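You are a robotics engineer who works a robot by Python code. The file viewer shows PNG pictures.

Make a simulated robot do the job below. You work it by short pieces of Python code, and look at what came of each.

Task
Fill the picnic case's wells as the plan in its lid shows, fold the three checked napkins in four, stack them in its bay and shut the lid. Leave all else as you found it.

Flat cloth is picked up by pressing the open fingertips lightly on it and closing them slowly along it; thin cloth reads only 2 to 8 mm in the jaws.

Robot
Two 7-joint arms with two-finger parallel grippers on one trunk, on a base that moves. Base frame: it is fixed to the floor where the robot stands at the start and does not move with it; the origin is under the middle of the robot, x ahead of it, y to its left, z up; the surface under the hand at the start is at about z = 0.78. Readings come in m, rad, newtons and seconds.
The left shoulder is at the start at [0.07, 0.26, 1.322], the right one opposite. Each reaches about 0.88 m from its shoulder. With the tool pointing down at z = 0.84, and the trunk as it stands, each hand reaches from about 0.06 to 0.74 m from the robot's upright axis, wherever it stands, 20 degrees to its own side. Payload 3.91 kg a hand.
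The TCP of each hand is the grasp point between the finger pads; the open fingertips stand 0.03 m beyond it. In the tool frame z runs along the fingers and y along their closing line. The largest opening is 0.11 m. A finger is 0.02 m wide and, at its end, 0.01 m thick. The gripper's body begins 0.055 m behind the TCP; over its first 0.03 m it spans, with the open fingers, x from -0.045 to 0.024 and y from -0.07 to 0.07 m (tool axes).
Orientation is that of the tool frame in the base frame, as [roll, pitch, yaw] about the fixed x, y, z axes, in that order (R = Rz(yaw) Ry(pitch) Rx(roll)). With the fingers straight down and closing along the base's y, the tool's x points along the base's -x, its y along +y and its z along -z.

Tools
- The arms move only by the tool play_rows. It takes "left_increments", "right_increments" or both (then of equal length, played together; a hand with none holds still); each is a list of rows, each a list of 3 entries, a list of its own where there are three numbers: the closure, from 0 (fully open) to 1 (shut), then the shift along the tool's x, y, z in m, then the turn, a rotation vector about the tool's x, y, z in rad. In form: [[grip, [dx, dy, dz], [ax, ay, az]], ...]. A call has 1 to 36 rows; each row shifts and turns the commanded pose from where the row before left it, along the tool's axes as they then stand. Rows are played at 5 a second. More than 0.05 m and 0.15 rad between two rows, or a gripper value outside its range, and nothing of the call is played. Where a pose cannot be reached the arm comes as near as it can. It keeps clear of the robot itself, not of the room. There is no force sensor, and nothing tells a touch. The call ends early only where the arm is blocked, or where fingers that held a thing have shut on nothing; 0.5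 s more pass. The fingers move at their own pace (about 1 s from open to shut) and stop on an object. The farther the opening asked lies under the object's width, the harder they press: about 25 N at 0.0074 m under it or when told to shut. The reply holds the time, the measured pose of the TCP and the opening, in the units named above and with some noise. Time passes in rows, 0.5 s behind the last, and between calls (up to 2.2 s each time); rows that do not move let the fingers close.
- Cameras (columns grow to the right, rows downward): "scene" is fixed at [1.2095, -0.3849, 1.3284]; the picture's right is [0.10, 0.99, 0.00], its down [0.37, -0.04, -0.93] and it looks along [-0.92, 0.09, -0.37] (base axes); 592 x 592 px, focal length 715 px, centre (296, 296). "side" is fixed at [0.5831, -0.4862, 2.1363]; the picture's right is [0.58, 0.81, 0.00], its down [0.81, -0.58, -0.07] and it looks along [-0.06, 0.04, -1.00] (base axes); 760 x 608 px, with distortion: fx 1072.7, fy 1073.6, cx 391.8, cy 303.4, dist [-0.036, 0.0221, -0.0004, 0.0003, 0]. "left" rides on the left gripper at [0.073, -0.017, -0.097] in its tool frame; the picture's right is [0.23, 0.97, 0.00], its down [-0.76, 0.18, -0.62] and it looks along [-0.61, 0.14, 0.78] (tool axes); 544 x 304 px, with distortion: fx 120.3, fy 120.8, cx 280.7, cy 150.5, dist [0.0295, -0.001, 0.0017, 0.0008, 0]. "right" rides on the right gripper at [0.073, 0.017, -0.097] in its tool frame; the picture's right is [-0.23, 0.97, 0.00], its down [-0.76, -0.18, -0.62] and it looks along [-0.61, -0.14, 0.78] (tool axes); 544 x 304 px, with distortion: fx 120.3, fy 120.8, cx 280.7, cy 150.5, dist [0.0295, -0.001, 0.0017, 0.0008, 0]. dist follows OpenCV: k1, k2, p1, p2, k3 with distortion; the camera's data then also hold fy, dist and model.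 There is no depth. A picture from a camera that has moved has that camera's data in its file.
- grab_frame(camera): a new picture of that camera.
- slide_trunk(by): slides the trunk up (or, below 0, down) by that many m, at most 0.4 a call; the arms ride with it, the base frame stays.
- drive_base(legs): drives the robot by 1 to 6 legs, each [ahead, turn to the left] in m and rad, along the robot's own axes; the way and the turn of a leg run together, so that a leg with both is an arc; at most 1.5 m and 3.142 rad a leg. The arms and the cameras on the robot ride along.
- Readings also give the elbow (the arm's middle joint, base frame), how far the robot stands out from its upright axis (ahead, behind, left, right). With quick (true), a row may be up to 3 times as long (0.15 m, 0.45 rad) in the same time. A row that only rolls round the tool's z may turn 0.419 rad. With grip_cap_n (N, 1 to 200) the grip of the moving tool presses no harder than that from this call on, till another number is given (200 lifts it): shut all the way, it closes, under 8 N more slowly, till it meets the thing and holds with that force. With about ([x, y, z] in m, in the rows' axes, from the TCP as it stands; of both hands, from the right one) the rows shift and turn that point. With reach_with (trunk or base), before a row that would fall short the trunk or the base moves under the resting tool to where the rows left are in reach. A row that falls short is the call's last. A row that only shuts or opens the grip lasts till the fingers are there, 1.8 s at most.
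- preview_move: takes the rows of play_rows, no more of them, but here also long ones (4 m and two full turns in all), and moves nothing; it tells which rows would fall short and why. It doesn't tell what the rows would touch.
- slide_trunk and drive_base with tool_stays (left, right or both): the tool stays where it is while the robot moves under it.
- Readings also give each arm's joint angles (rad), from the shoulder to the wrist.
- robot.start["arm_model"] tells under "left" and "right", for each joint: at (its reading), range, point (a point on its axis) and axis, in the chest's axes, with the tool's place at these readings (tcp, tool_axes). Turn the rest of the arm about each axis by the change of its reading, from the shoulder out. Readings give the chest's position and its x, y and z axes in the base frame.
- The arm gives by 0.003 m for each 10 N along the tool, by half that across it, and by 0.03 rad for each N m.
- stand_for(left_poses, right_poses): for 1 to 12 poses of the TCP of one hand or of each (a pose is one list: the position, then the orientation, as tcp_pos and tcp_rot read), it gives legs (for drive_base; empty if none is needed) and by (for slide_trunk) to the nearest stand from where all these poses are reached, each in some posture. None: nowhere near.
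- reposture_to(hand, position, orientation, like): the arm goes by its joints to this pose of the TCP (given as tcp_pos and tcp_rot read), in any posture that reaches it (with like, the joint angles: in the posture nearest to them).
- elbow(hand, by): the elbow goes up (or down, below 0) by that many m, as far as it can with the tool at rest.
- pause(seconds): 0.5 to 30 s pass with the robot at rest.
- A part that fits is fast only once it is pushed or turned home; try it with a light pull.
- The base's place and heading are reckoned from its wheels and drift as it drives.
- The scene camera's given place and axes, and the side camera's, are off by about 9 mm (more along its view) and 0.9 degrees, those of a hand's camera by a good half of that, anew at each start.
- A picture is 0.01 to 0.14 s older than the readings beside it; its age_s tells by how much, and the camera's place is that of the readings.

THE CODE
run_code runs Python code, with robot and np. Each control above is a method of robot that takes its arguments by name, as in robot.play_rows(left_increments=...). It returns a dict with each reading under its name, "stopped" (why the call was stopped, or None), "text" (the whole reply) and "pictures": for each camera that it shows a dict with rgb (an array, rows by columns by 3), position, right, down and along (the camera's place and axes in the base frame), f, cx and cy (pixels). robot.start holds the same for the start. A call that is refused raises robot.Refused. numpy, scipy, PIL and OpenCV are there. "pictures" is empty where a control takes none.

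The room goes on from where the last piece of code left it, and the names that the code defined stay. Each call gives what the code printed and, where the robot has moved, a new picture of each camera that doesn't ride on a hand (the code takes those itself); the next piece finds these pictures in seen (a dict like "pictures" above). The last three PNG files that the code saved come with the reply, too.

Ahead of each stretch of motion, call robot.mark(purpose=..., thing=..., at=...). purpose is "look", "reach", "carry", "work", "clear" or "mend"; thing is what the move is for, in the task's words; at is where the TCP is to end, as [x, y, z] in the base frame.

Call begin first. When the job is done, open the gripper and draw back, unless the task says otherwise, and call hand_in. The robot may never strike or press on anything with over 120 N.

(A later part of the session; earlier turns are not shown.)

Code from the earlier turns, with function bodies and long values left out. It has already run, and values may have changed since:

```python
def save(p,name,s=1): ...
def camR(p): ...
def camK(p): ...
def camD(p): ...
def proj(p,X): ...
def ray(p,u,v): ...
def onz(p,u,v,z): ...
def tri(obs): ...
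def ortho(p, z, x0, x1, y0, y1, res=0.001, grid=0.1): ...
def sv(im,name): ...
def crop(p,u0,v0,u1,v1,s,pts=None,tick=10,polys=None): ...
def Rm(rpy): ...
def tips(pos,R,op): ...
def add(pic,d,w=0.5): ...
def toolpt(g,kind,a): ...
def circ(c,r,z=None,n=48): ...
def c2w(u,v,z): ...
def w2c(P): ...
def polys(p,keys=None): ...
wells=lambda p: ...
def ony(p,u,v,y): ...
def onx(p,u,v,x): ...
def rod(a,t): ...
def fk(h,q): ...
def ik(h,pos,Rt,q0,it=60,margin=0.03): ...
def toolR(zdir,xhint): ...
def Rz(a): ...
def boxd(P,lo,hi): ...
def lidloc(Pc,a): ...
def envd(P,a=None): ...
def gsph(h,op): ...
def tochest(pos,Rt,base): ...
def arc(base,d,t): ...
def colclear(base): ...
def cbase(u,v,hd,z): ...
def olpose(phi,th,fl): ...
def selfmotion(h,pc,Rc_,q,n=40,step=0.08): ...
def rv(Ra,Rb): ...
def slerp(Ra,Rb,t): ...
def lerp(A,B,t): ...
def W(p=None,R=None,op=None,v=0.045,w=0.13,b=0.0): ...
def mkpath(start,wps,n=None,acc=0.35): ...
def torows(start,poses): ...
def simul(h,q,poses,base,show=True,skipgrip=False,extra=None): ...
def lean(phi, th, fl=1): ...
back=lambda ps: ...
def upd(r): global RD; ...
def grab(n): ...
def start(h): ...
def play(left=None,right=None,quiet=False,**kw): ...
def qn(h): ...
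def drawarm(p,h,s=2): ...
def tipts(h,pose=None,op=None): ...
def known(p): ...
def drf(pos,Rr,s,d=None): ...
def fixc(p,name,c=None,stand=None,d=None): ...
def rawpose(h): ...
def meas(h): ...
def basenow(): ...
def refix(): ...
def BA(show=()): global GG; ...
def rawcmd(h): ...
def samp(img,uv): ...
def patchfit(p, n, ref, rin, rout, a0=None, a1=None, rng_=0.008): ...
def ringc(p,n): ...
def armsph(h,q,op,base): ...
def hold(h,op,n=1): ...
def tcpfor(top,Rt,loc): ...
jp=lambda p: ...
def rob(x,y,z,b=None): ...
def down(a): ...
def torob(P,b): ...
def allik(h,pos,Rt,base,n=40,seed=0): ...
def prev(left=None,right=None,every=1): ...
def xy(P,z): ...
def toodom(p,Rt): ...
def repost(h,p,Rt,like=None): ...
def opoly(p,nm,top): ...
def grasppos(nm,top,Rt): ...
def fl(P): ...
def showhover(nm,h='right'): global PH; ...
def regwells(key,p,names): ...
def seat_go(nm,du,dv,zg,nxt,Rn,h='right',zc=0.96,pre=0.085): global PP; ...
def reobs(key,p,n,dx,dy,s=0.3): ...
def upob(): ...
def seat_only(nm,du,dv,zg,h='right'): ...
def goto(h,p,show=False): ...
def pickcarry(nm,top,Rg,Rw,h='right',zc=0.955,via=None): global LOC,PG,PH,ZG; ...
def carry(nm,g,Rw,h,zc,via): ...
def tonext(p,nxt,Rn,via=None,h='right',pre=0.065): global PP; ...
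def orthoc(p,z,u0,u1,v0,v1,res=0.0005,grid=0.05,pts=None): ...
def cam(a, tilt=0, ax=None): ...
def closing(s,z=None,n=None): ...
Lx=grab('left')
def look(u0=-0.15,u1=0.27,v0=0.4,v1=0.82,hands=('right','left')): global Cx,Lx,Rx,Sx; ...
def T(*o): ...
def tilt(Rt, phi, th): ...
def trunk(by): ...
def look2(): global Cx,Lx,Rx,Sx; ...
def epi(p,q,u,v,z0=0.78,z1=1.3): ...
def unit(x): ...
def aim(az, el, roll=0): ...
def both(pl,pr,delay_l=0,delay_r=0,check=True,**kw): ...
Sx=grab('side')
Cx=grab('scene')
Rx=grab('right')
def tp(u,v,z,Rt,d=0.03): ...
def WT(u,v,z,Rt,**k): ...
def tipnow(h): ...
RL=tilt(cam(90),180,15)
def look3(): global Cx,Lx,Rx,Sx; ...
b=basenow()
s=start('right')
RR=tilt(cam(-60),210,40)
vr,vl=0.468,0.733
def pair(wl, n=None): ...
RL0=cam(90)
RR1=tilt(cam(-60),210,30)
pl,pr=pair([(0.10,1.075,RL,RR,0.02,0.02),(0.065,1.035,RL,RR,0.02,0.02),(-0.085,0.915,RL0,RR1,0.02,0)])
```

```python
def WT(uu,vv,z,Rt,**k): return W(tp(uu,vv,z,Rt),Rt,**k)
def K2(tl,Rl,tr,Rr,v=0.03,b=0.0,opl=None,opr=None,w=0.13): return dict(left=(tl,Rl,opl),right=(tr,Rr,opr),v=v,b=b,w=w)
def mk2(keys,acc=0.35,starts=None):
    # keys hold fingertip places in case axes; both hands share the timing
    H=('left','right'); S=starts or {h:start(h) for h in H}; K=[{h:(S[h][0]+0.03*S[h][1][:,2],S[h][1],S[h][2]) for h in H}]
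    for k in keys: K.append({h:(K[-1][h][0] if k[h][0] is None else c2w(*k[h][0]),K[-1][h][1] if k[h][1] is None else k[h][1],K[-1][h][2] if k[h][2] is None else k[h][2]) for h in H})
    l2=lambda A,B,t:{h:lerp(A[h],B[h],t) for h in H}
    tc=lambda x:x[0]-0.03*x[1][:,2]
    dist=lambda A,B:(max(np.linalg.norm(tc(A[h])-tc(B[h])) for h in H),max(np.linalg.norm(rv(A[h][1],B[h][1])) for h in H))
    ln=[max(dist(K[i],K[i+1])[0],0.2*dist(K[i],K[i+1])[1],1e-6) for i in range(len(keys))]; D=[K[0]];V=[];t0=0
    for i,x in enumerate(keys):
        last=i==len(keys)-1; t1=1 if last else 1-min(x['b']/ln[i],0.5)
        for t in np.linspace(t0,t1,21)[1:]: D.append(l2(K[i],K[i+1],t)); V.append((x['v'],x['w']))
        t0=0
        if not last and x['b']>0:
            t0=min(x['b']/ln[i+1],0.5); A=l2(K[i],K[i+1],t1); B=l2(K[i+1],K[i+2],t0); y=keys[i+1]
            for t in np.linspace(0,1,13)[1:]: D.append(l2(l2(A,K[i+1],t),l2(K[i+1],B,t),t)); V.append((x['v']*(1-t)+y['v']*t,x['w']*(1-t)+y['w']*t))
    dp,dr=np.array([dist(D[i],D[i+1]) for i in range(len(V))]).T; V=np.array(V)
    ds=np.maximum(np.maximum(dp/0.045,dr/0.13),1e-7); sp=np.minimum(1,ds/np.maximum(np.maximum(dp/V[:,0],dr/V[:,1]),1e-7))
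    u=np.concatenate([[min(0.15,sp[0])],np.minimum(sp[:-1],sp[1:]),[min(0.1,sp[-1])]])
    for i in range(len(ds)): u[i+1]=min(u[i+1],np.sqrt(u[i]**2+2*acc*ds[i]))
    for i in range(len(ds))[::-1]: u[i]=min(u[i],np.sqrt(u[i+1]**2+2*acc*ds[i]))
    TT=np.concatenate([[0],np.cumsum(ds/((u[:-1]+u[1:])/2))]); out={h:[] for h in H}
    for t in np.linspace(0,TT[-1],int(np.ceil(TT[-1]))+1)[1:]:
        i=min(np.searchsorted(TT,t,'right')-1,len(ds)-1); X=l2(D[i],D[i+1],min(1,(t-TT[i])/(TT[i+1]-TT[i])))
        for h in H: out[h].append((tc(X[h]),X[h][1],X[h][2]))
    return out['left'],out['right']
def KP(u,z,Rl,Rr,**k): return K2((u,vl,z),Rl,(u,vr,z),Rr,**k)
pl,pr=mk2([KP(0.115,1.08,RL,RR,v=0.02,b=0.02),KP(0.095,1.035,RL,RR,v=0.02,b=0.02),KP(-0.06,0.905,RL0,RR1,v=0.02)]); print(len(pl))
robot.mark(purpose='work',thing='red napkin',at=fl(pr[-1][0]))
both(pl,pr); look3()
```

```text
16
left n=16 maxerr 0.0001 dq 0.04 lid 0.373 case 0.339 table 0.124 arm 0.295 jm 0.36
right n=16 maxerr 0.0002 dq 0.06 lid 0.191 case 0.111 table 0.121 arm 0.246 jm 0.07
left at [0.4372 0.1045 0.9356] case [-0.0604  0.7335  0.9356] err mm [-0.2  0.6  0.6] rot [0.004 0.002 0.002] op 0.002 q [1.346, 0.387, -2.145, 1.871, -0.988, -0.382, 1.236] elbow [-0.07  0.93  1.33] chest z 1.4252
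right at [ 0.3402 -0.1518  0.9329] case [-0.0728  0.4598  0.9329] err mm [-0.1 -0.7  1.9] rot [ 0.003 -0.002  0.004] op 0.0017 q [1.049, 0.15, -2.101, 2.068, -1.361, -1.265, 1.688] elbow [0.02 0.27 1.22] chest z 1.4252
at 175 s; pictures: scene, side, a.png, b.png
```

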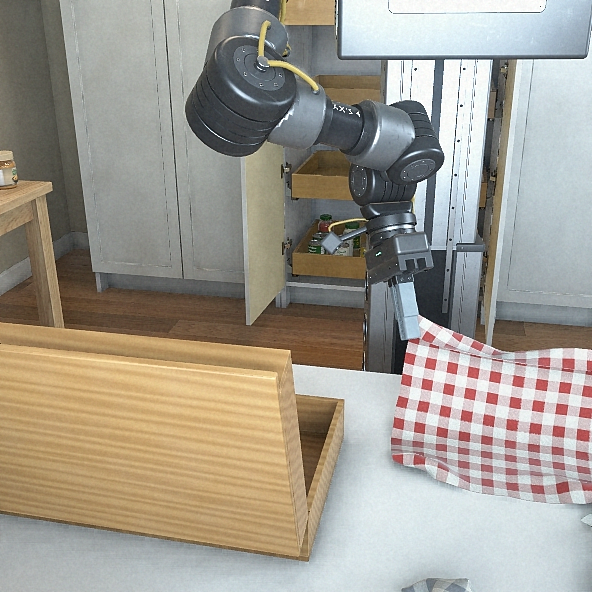

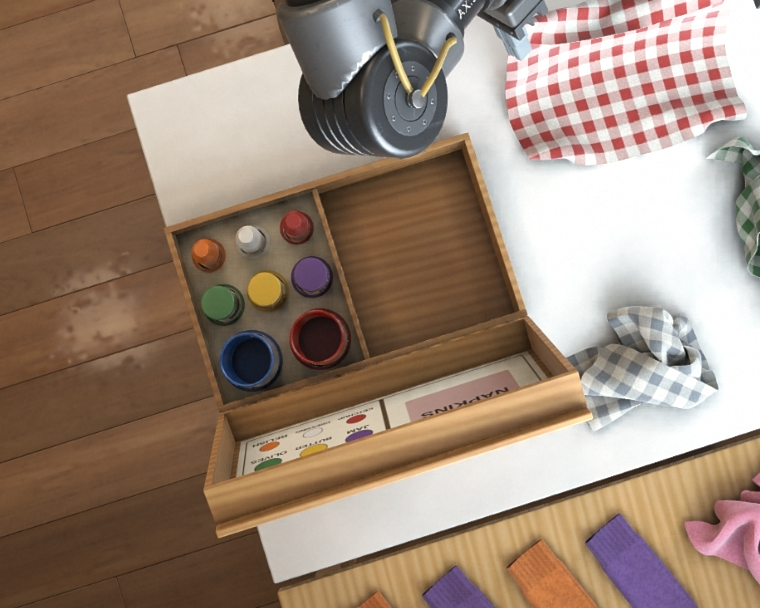

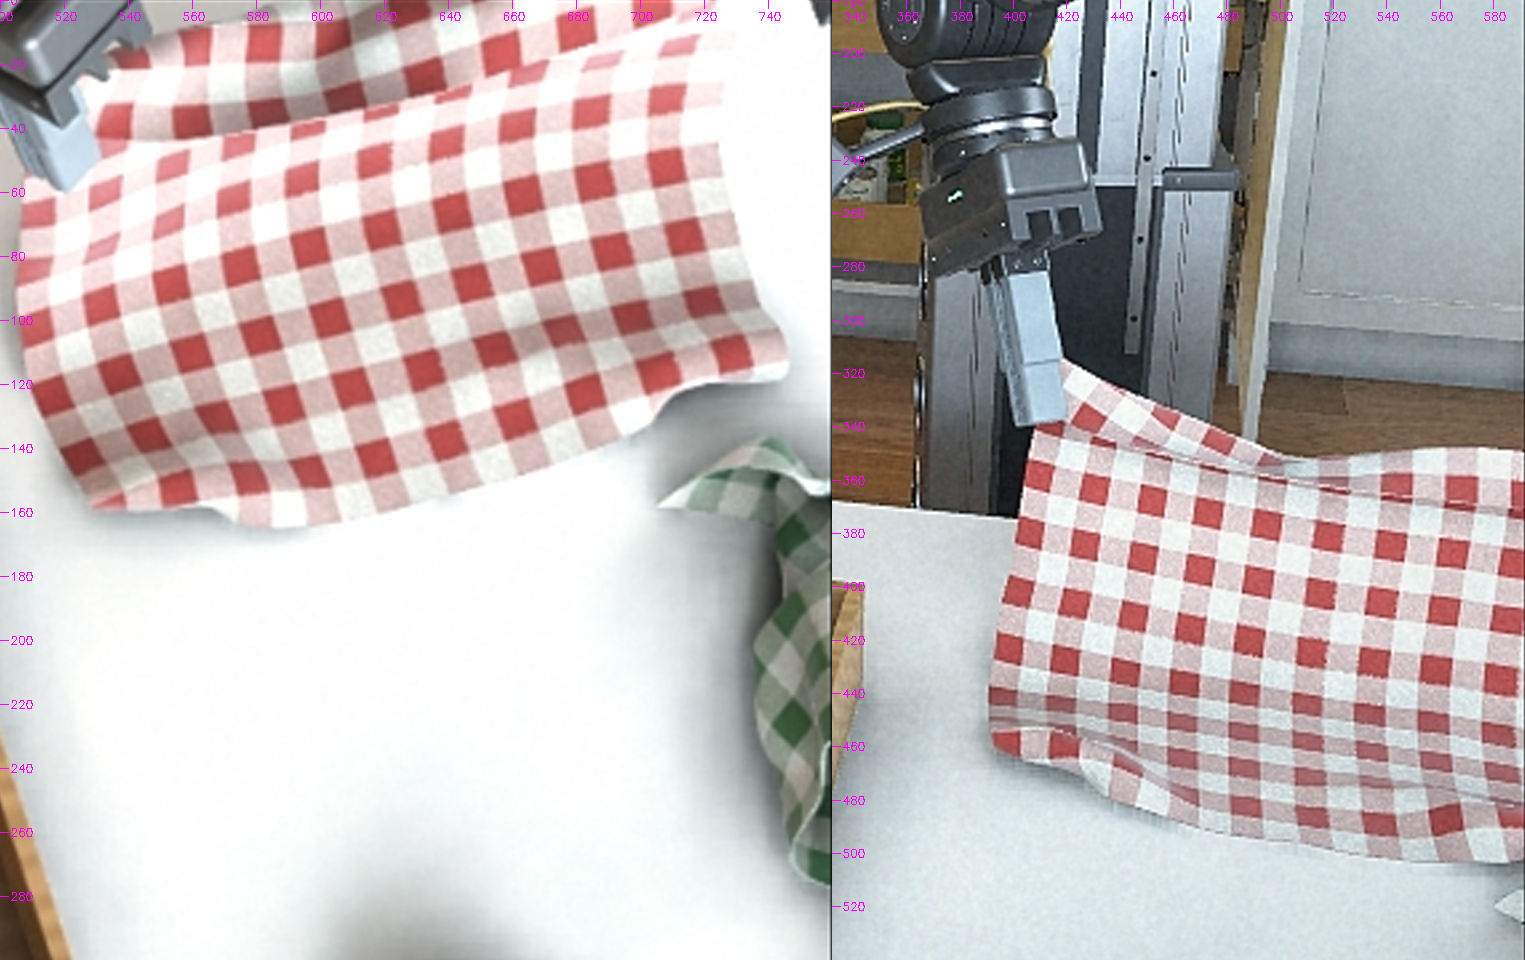

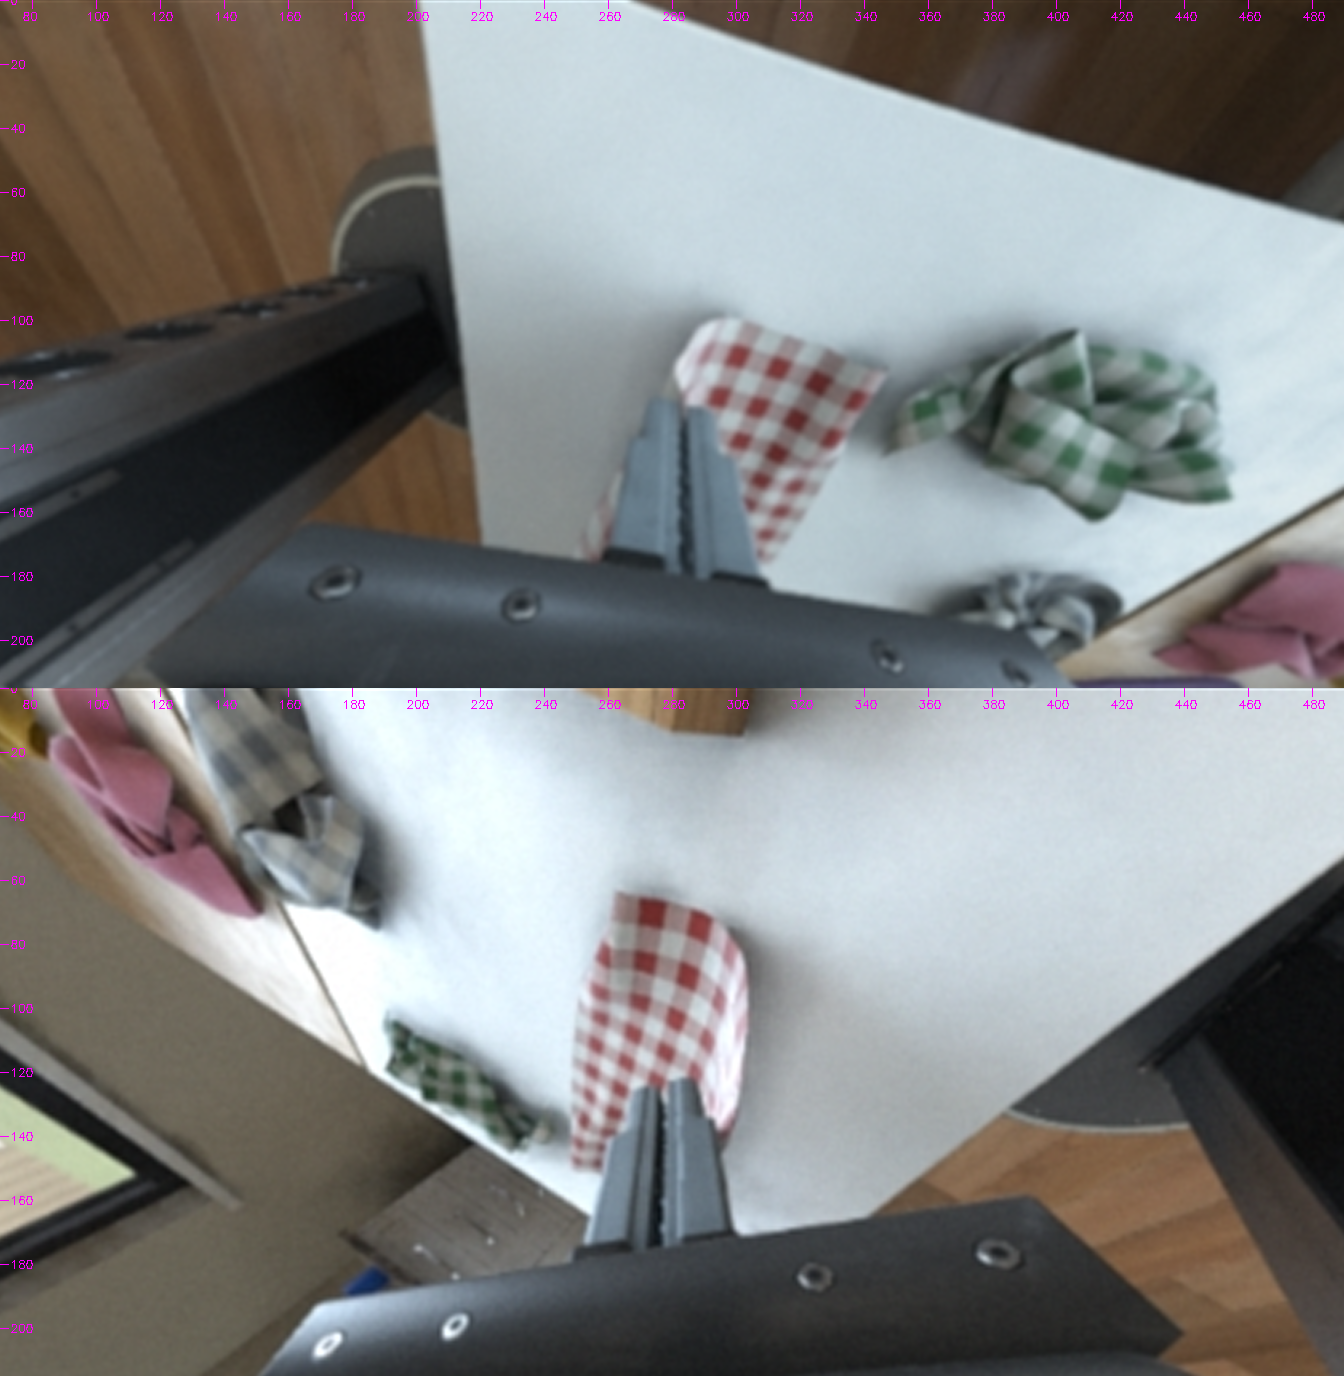

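```python
sv(orthoc(Sx,0.781,-0.12,0.14,0.40,0.80,res=0.0003),'a.png')
sv(np.hstack([crop(Rx,235,50,315,130,7),crop(Lx,280,85,360,165,7),crop(Cx,385,430,450,510,7)]),'b.png')
```

```text
at 175 s; pictures: a.png, b.png
```

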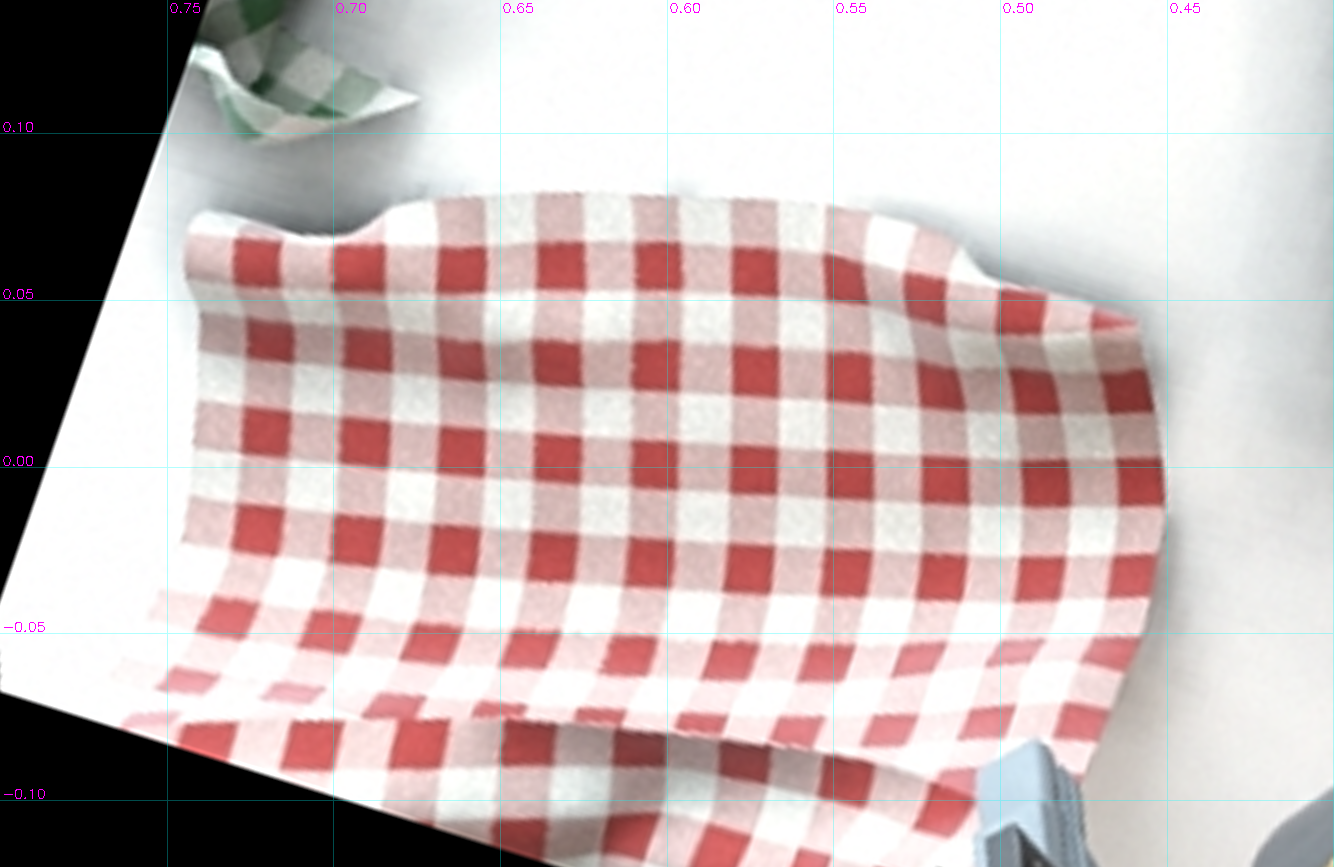

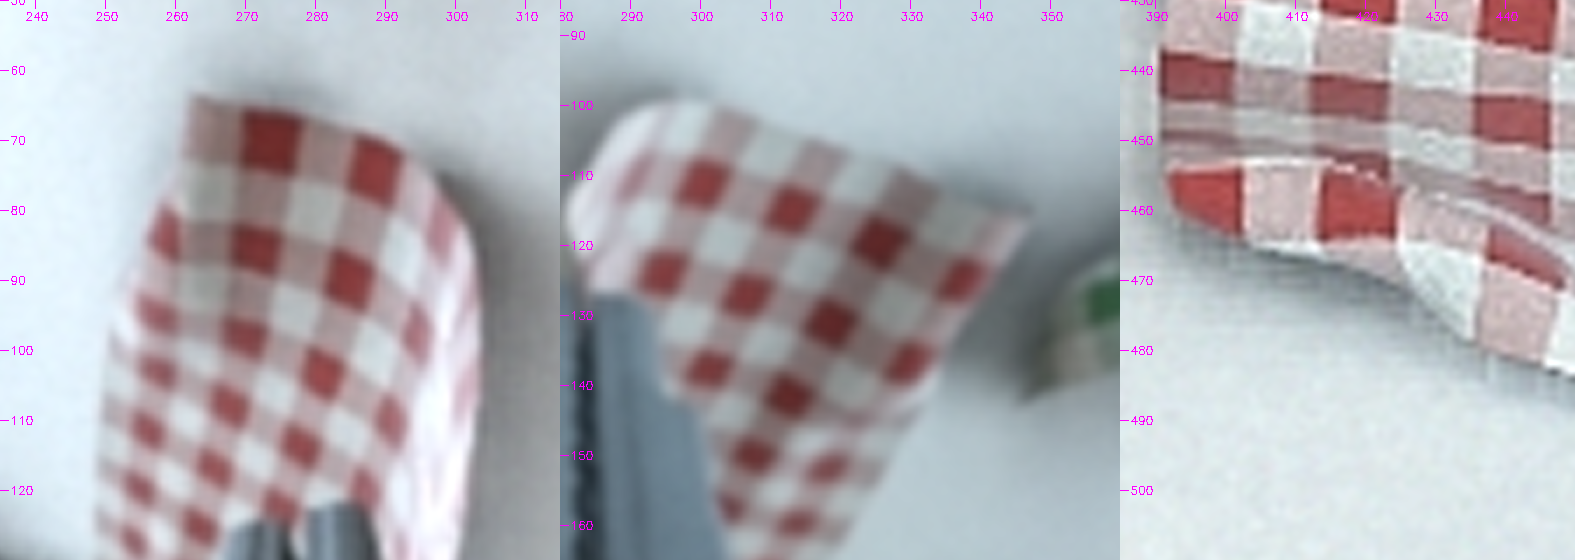

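```python
RR2=tilt(cam(-60),225,15)
pl,pr=mk2([KP(-0.112,0.90,RL0,RR2,v=0.015)])
robot.mark(purpose='work',thing='red napkin',at=fl(pr[-1][0]))
both(pl,pr); Sx=grab('side'); Cx=grab('scene'); Lx=grab('left'); Rx=grab('right')
sv(orthoc(Sx,0.781,-0.15,0.12,0.40,0.80,res=0.0003),'a.png')
sv(np.hstack([crop(Rx,220,40,320,140,5),crop(Lx,270,75,370,175,5),crop(Cx,380,400,480,500,5)]),'b.png')
```

```text
left n=5 maxerr 0.0001 dq 0.04 lid 0.420 case 0.340 table 0.119 arm 0.290 jm 0.39
right n=5 maxerr 0.0002 dq 0.08 lid 0.307 case 0.115 table 0.117 arm 0.249 jm 0.13
left at [0.3885 0.1207 0.9309] case [-0.1117  0.7337  0.9309] err mm [0.5 0.6 0.9] rot [0.004 0.002 0.002] op 0.002 q [1.302, 0.414, -2.178, 2.011, -0.998, -0.511, 1.328] elbow [-0.08  0.94  1.31] chest z 1.4254
right at [ 0.2984 -0.1357  0.9304] case [-0.1176  0.462   0.9304] err mm [-0.2 -0.5  1.4] rot [ 0.004 -0.005  0.006] op 0.0017 q [1.101, 0.14, -2.094, 2.101, -1.215, -0.956, 1.602] elbow [0.03 0.27 1.24] chest z 1.4254
at 177 s; pictures: scene, side, a.png, b.png
```

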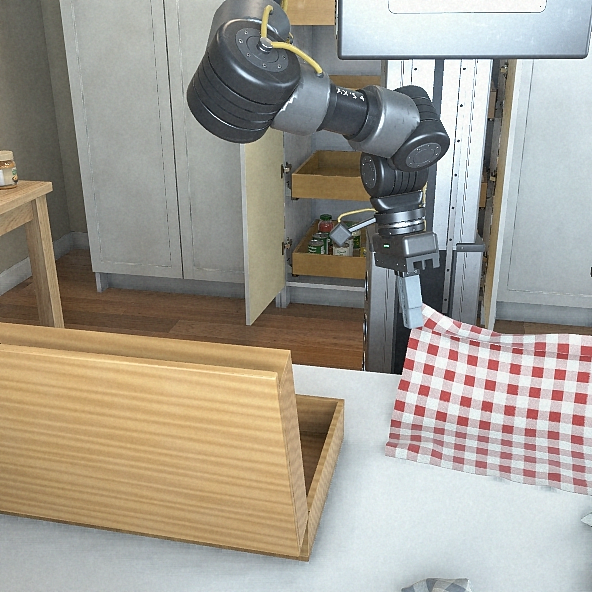

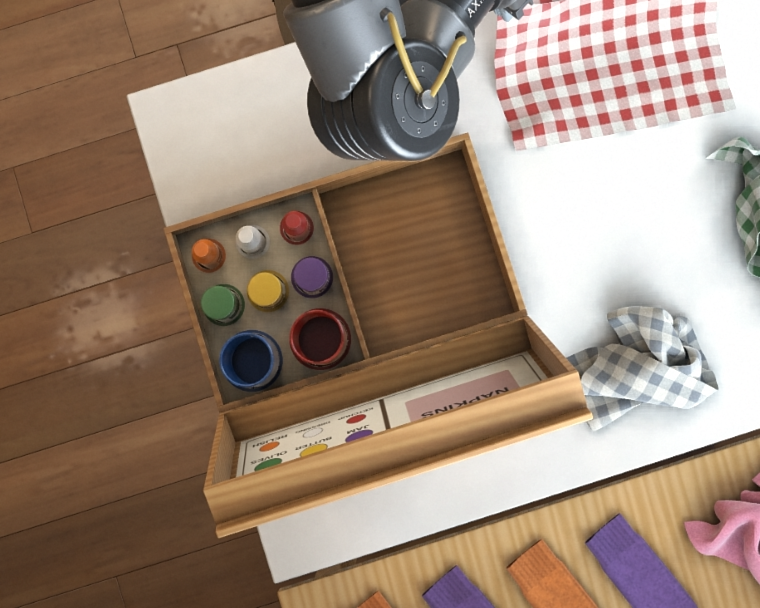

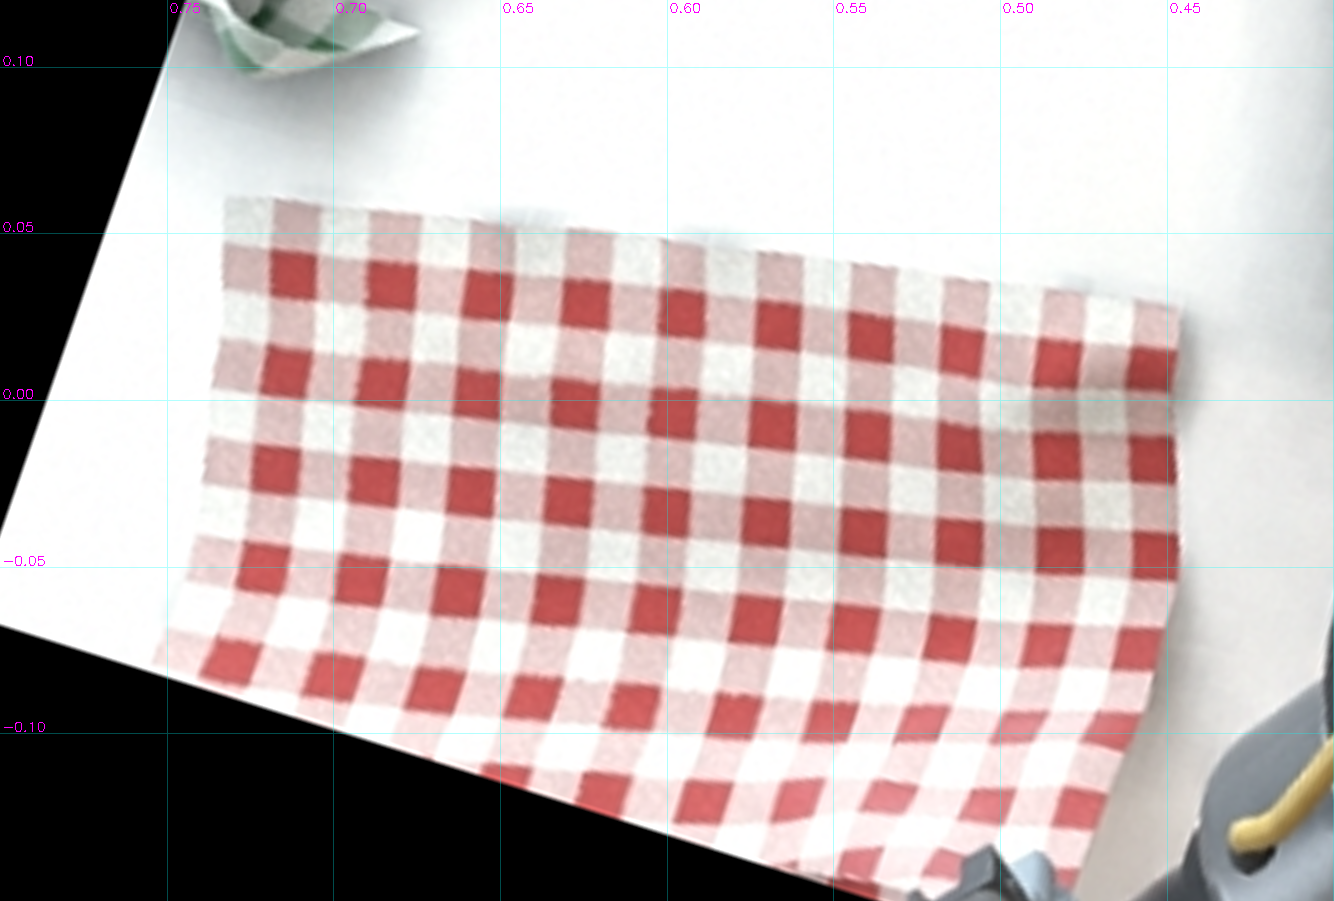

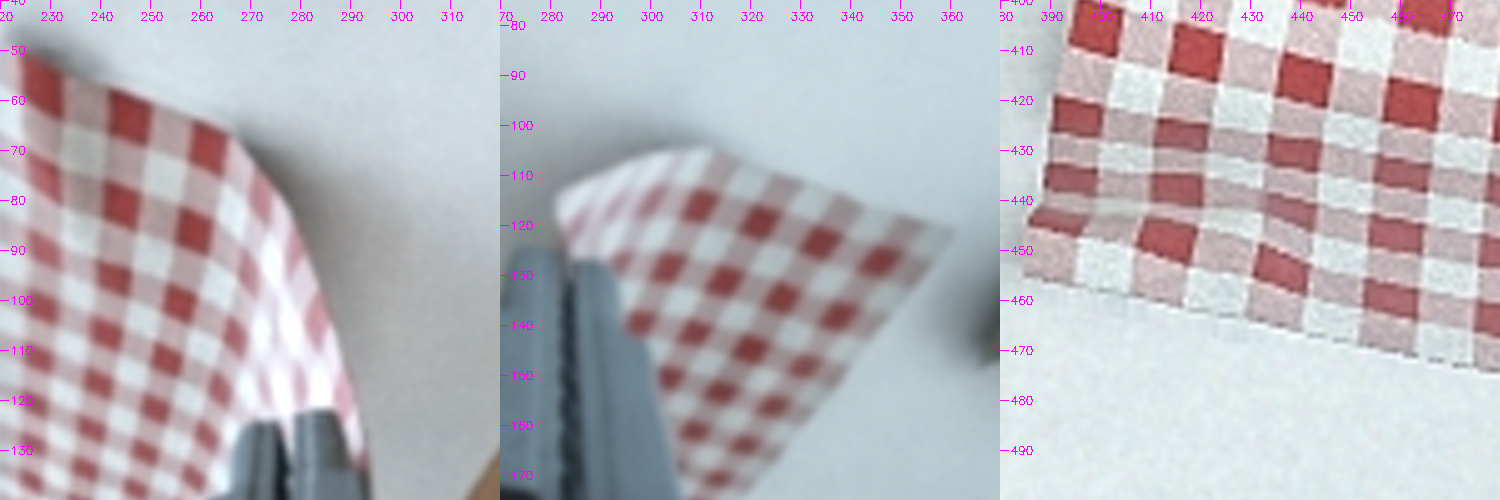

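```python
RL1=cam(84); RR3=tilt(cam(-62),205,32)
pl,pr=mk2([K2((-0.04,0.732,0.872),RL1,(-0.052,0.466,0.868),slerp(RR2,RR3,0.6),v=0.02,b=0.04),K2((0.026,0.726,0.792),RL1,(0.009,0.461,0.794),RR3,v=0.015)])
robot.mark(purpose='work',thing='red napkin',at=fl(pr[-1][0]))
both(pl,pr)
def look4(u0=-0.15,u1=0.12,v0=0.40,v1=0.80):
    global Sx,Cx,Lx,Rx
    Sx=grab('side'); Cx=grab('scene'); Lx=grab('left'); Rx=grab('right')
    sv(orthoc(Sx,0.783,u0,u1,v0,v1,res=0.0003),'a.png')
    sv(np.vstack([np.hstack([crop(Lx,185,55,375,185,4,tick=20),crop(Rx,185,55,375,185,4,tick=20)]),crop(Cx,364,370,592,510,6.6667,tick=20)[:,:1520]]),'b.png')
look4()
```

```text
left n=12 maxerr 0.0000 dq 0.08 lid 0.341 case 0.291 table 0.011 arm 0.182 jm 0.37
right n=12 maxerr 0.0002 dq 0.13 lid 0.226 case 0.044 table 0.009 arm 0.119 jm 0.05
left at [0.5175 0.0709 0.8229] case [0.0264 0.7266 0.8229] err mm [0.6 0.4 0.9] rot [0.002 0.002 0.001] op 0.002 q [1.133, 0.197, -2.138, 1.178, -0.82, -0.171, 0.744] elbow [-0.08  0.86  1.25] chest z 1.4257
right at [ 0.4024 -0.1779  0.8211] case [-0.0055  0.4542  0.8211] err mm [-0.1 -0.   1.7] rot [ 0.003 -0.004  0.001] op 0.0017 q [0.932, 0.307, -2.253, 1.642, -0.072, -1.061, 0.459] elbow [0.   0.2  1.19] chest z 1.4257
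at 180 s; pictures: scene, side, a.png, b.png
```

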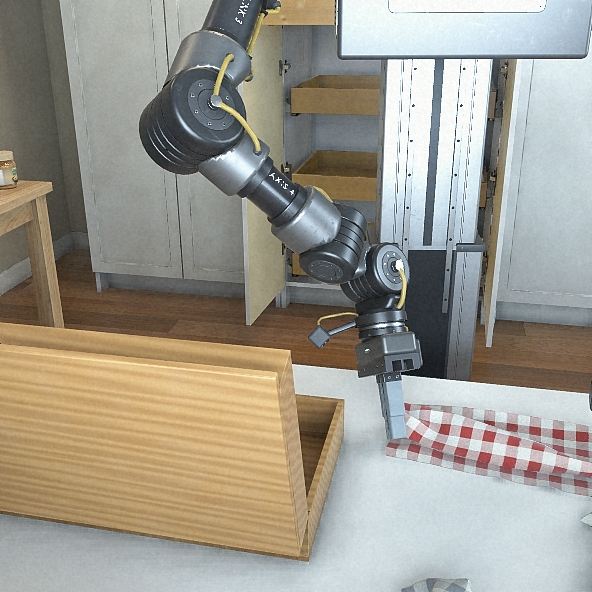

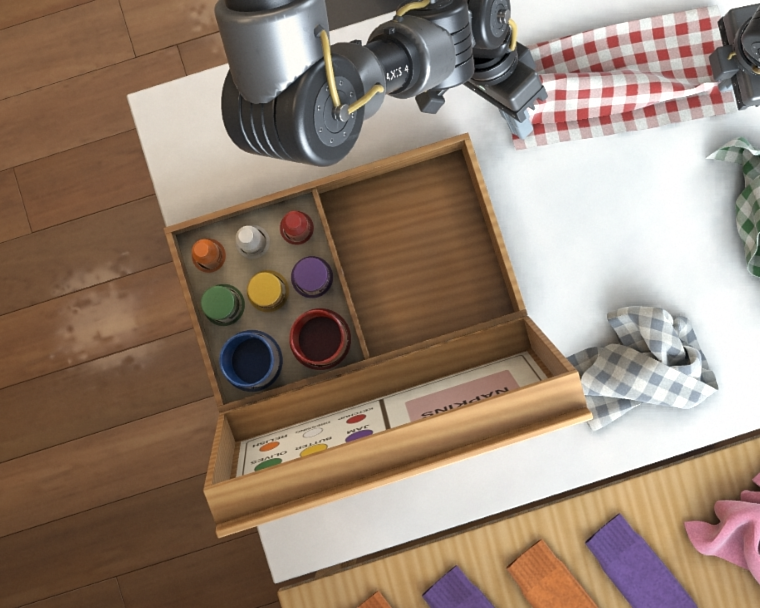

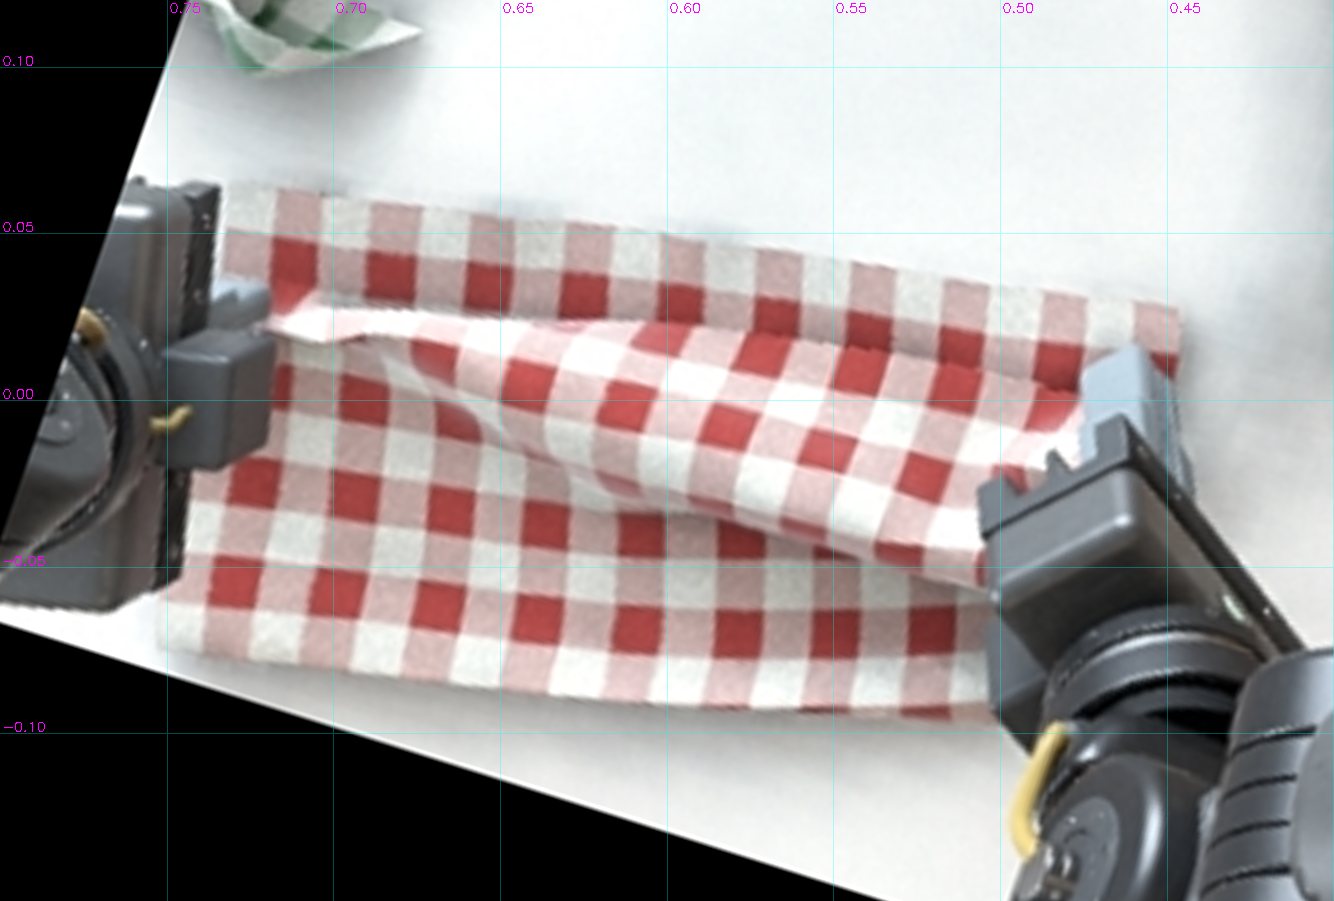

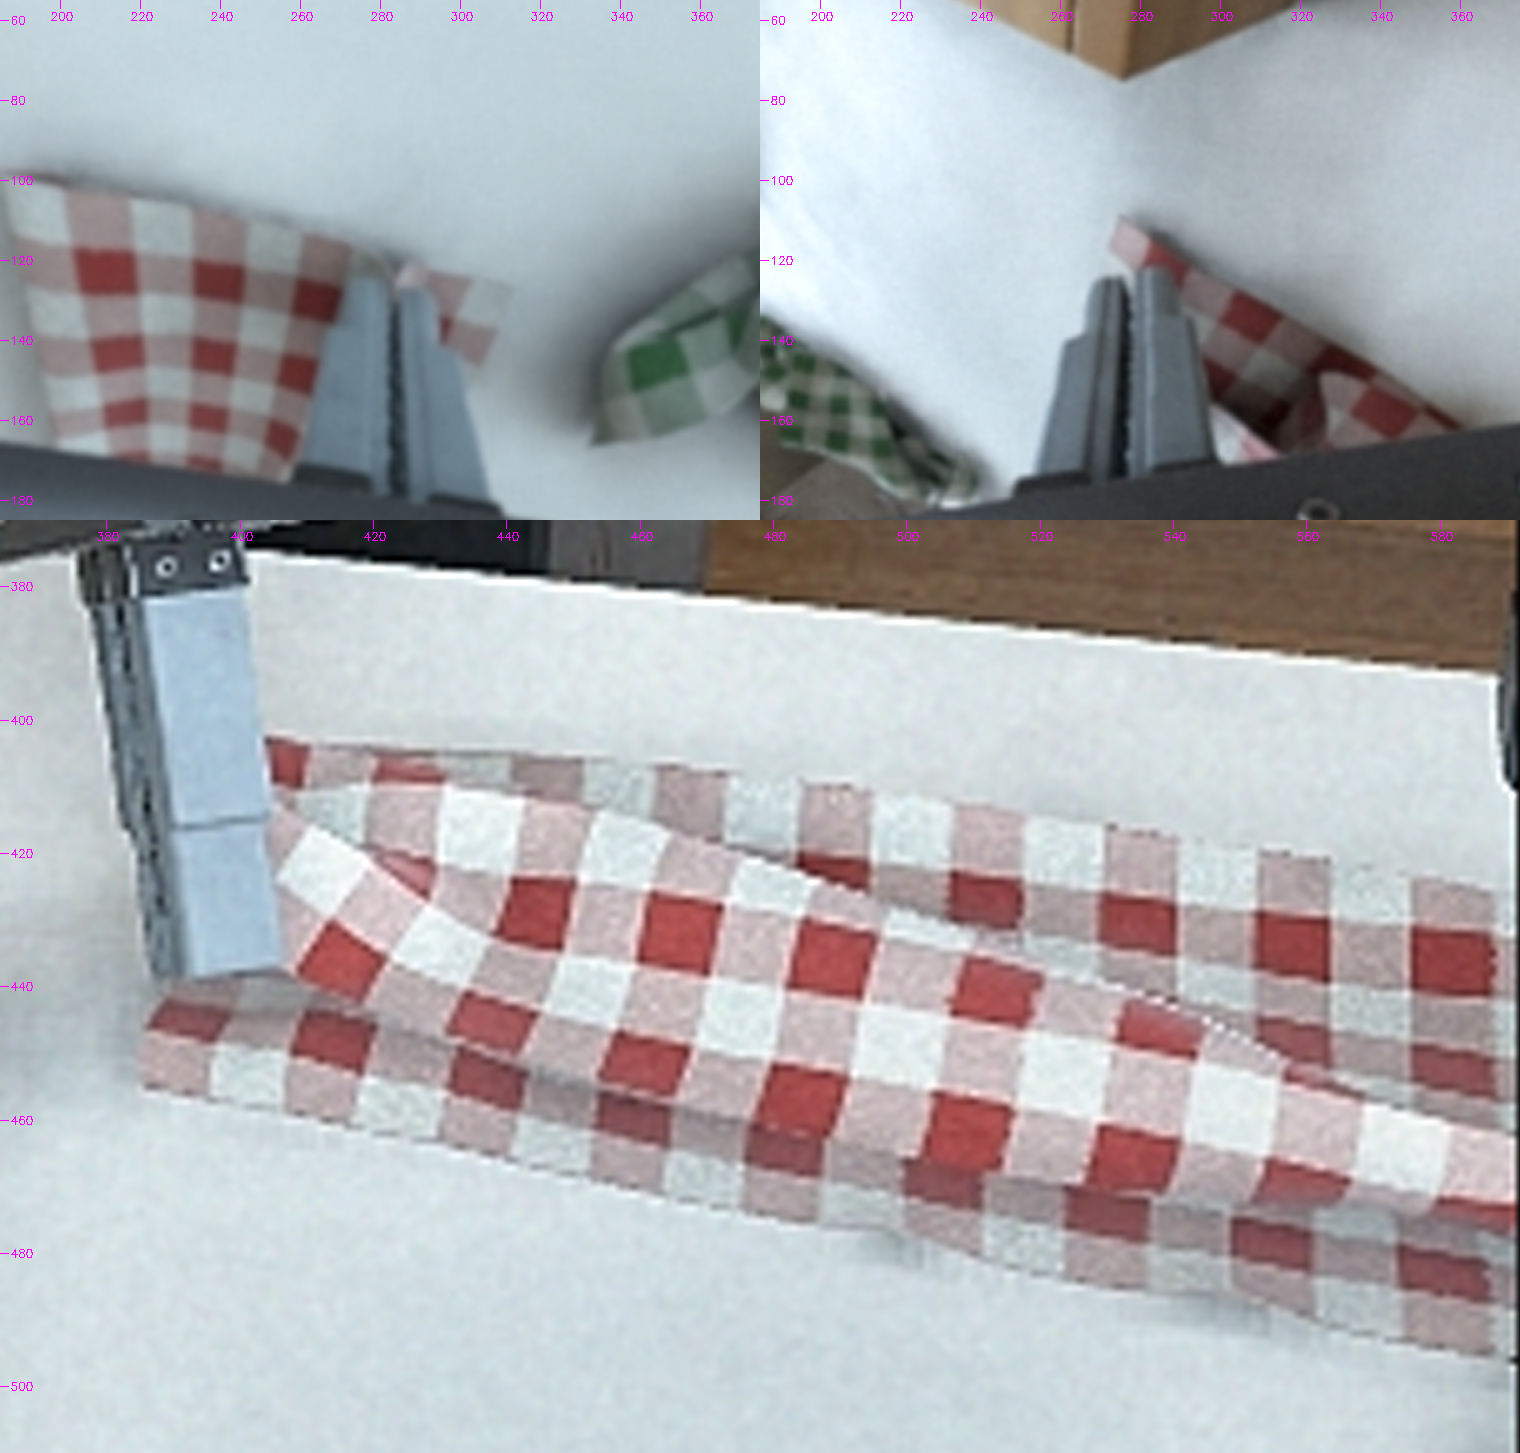

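```python
import inspect
look4(-0.15,0.15,0.40,0.80)
print(tipnow('left'), tipnow('right'))
```

```text
[0.02639869 0.72663263 0.7929001 ] [0.00887409 0.46107701 0.79569911]
at 180 s; pictures: a.png, b.png
```

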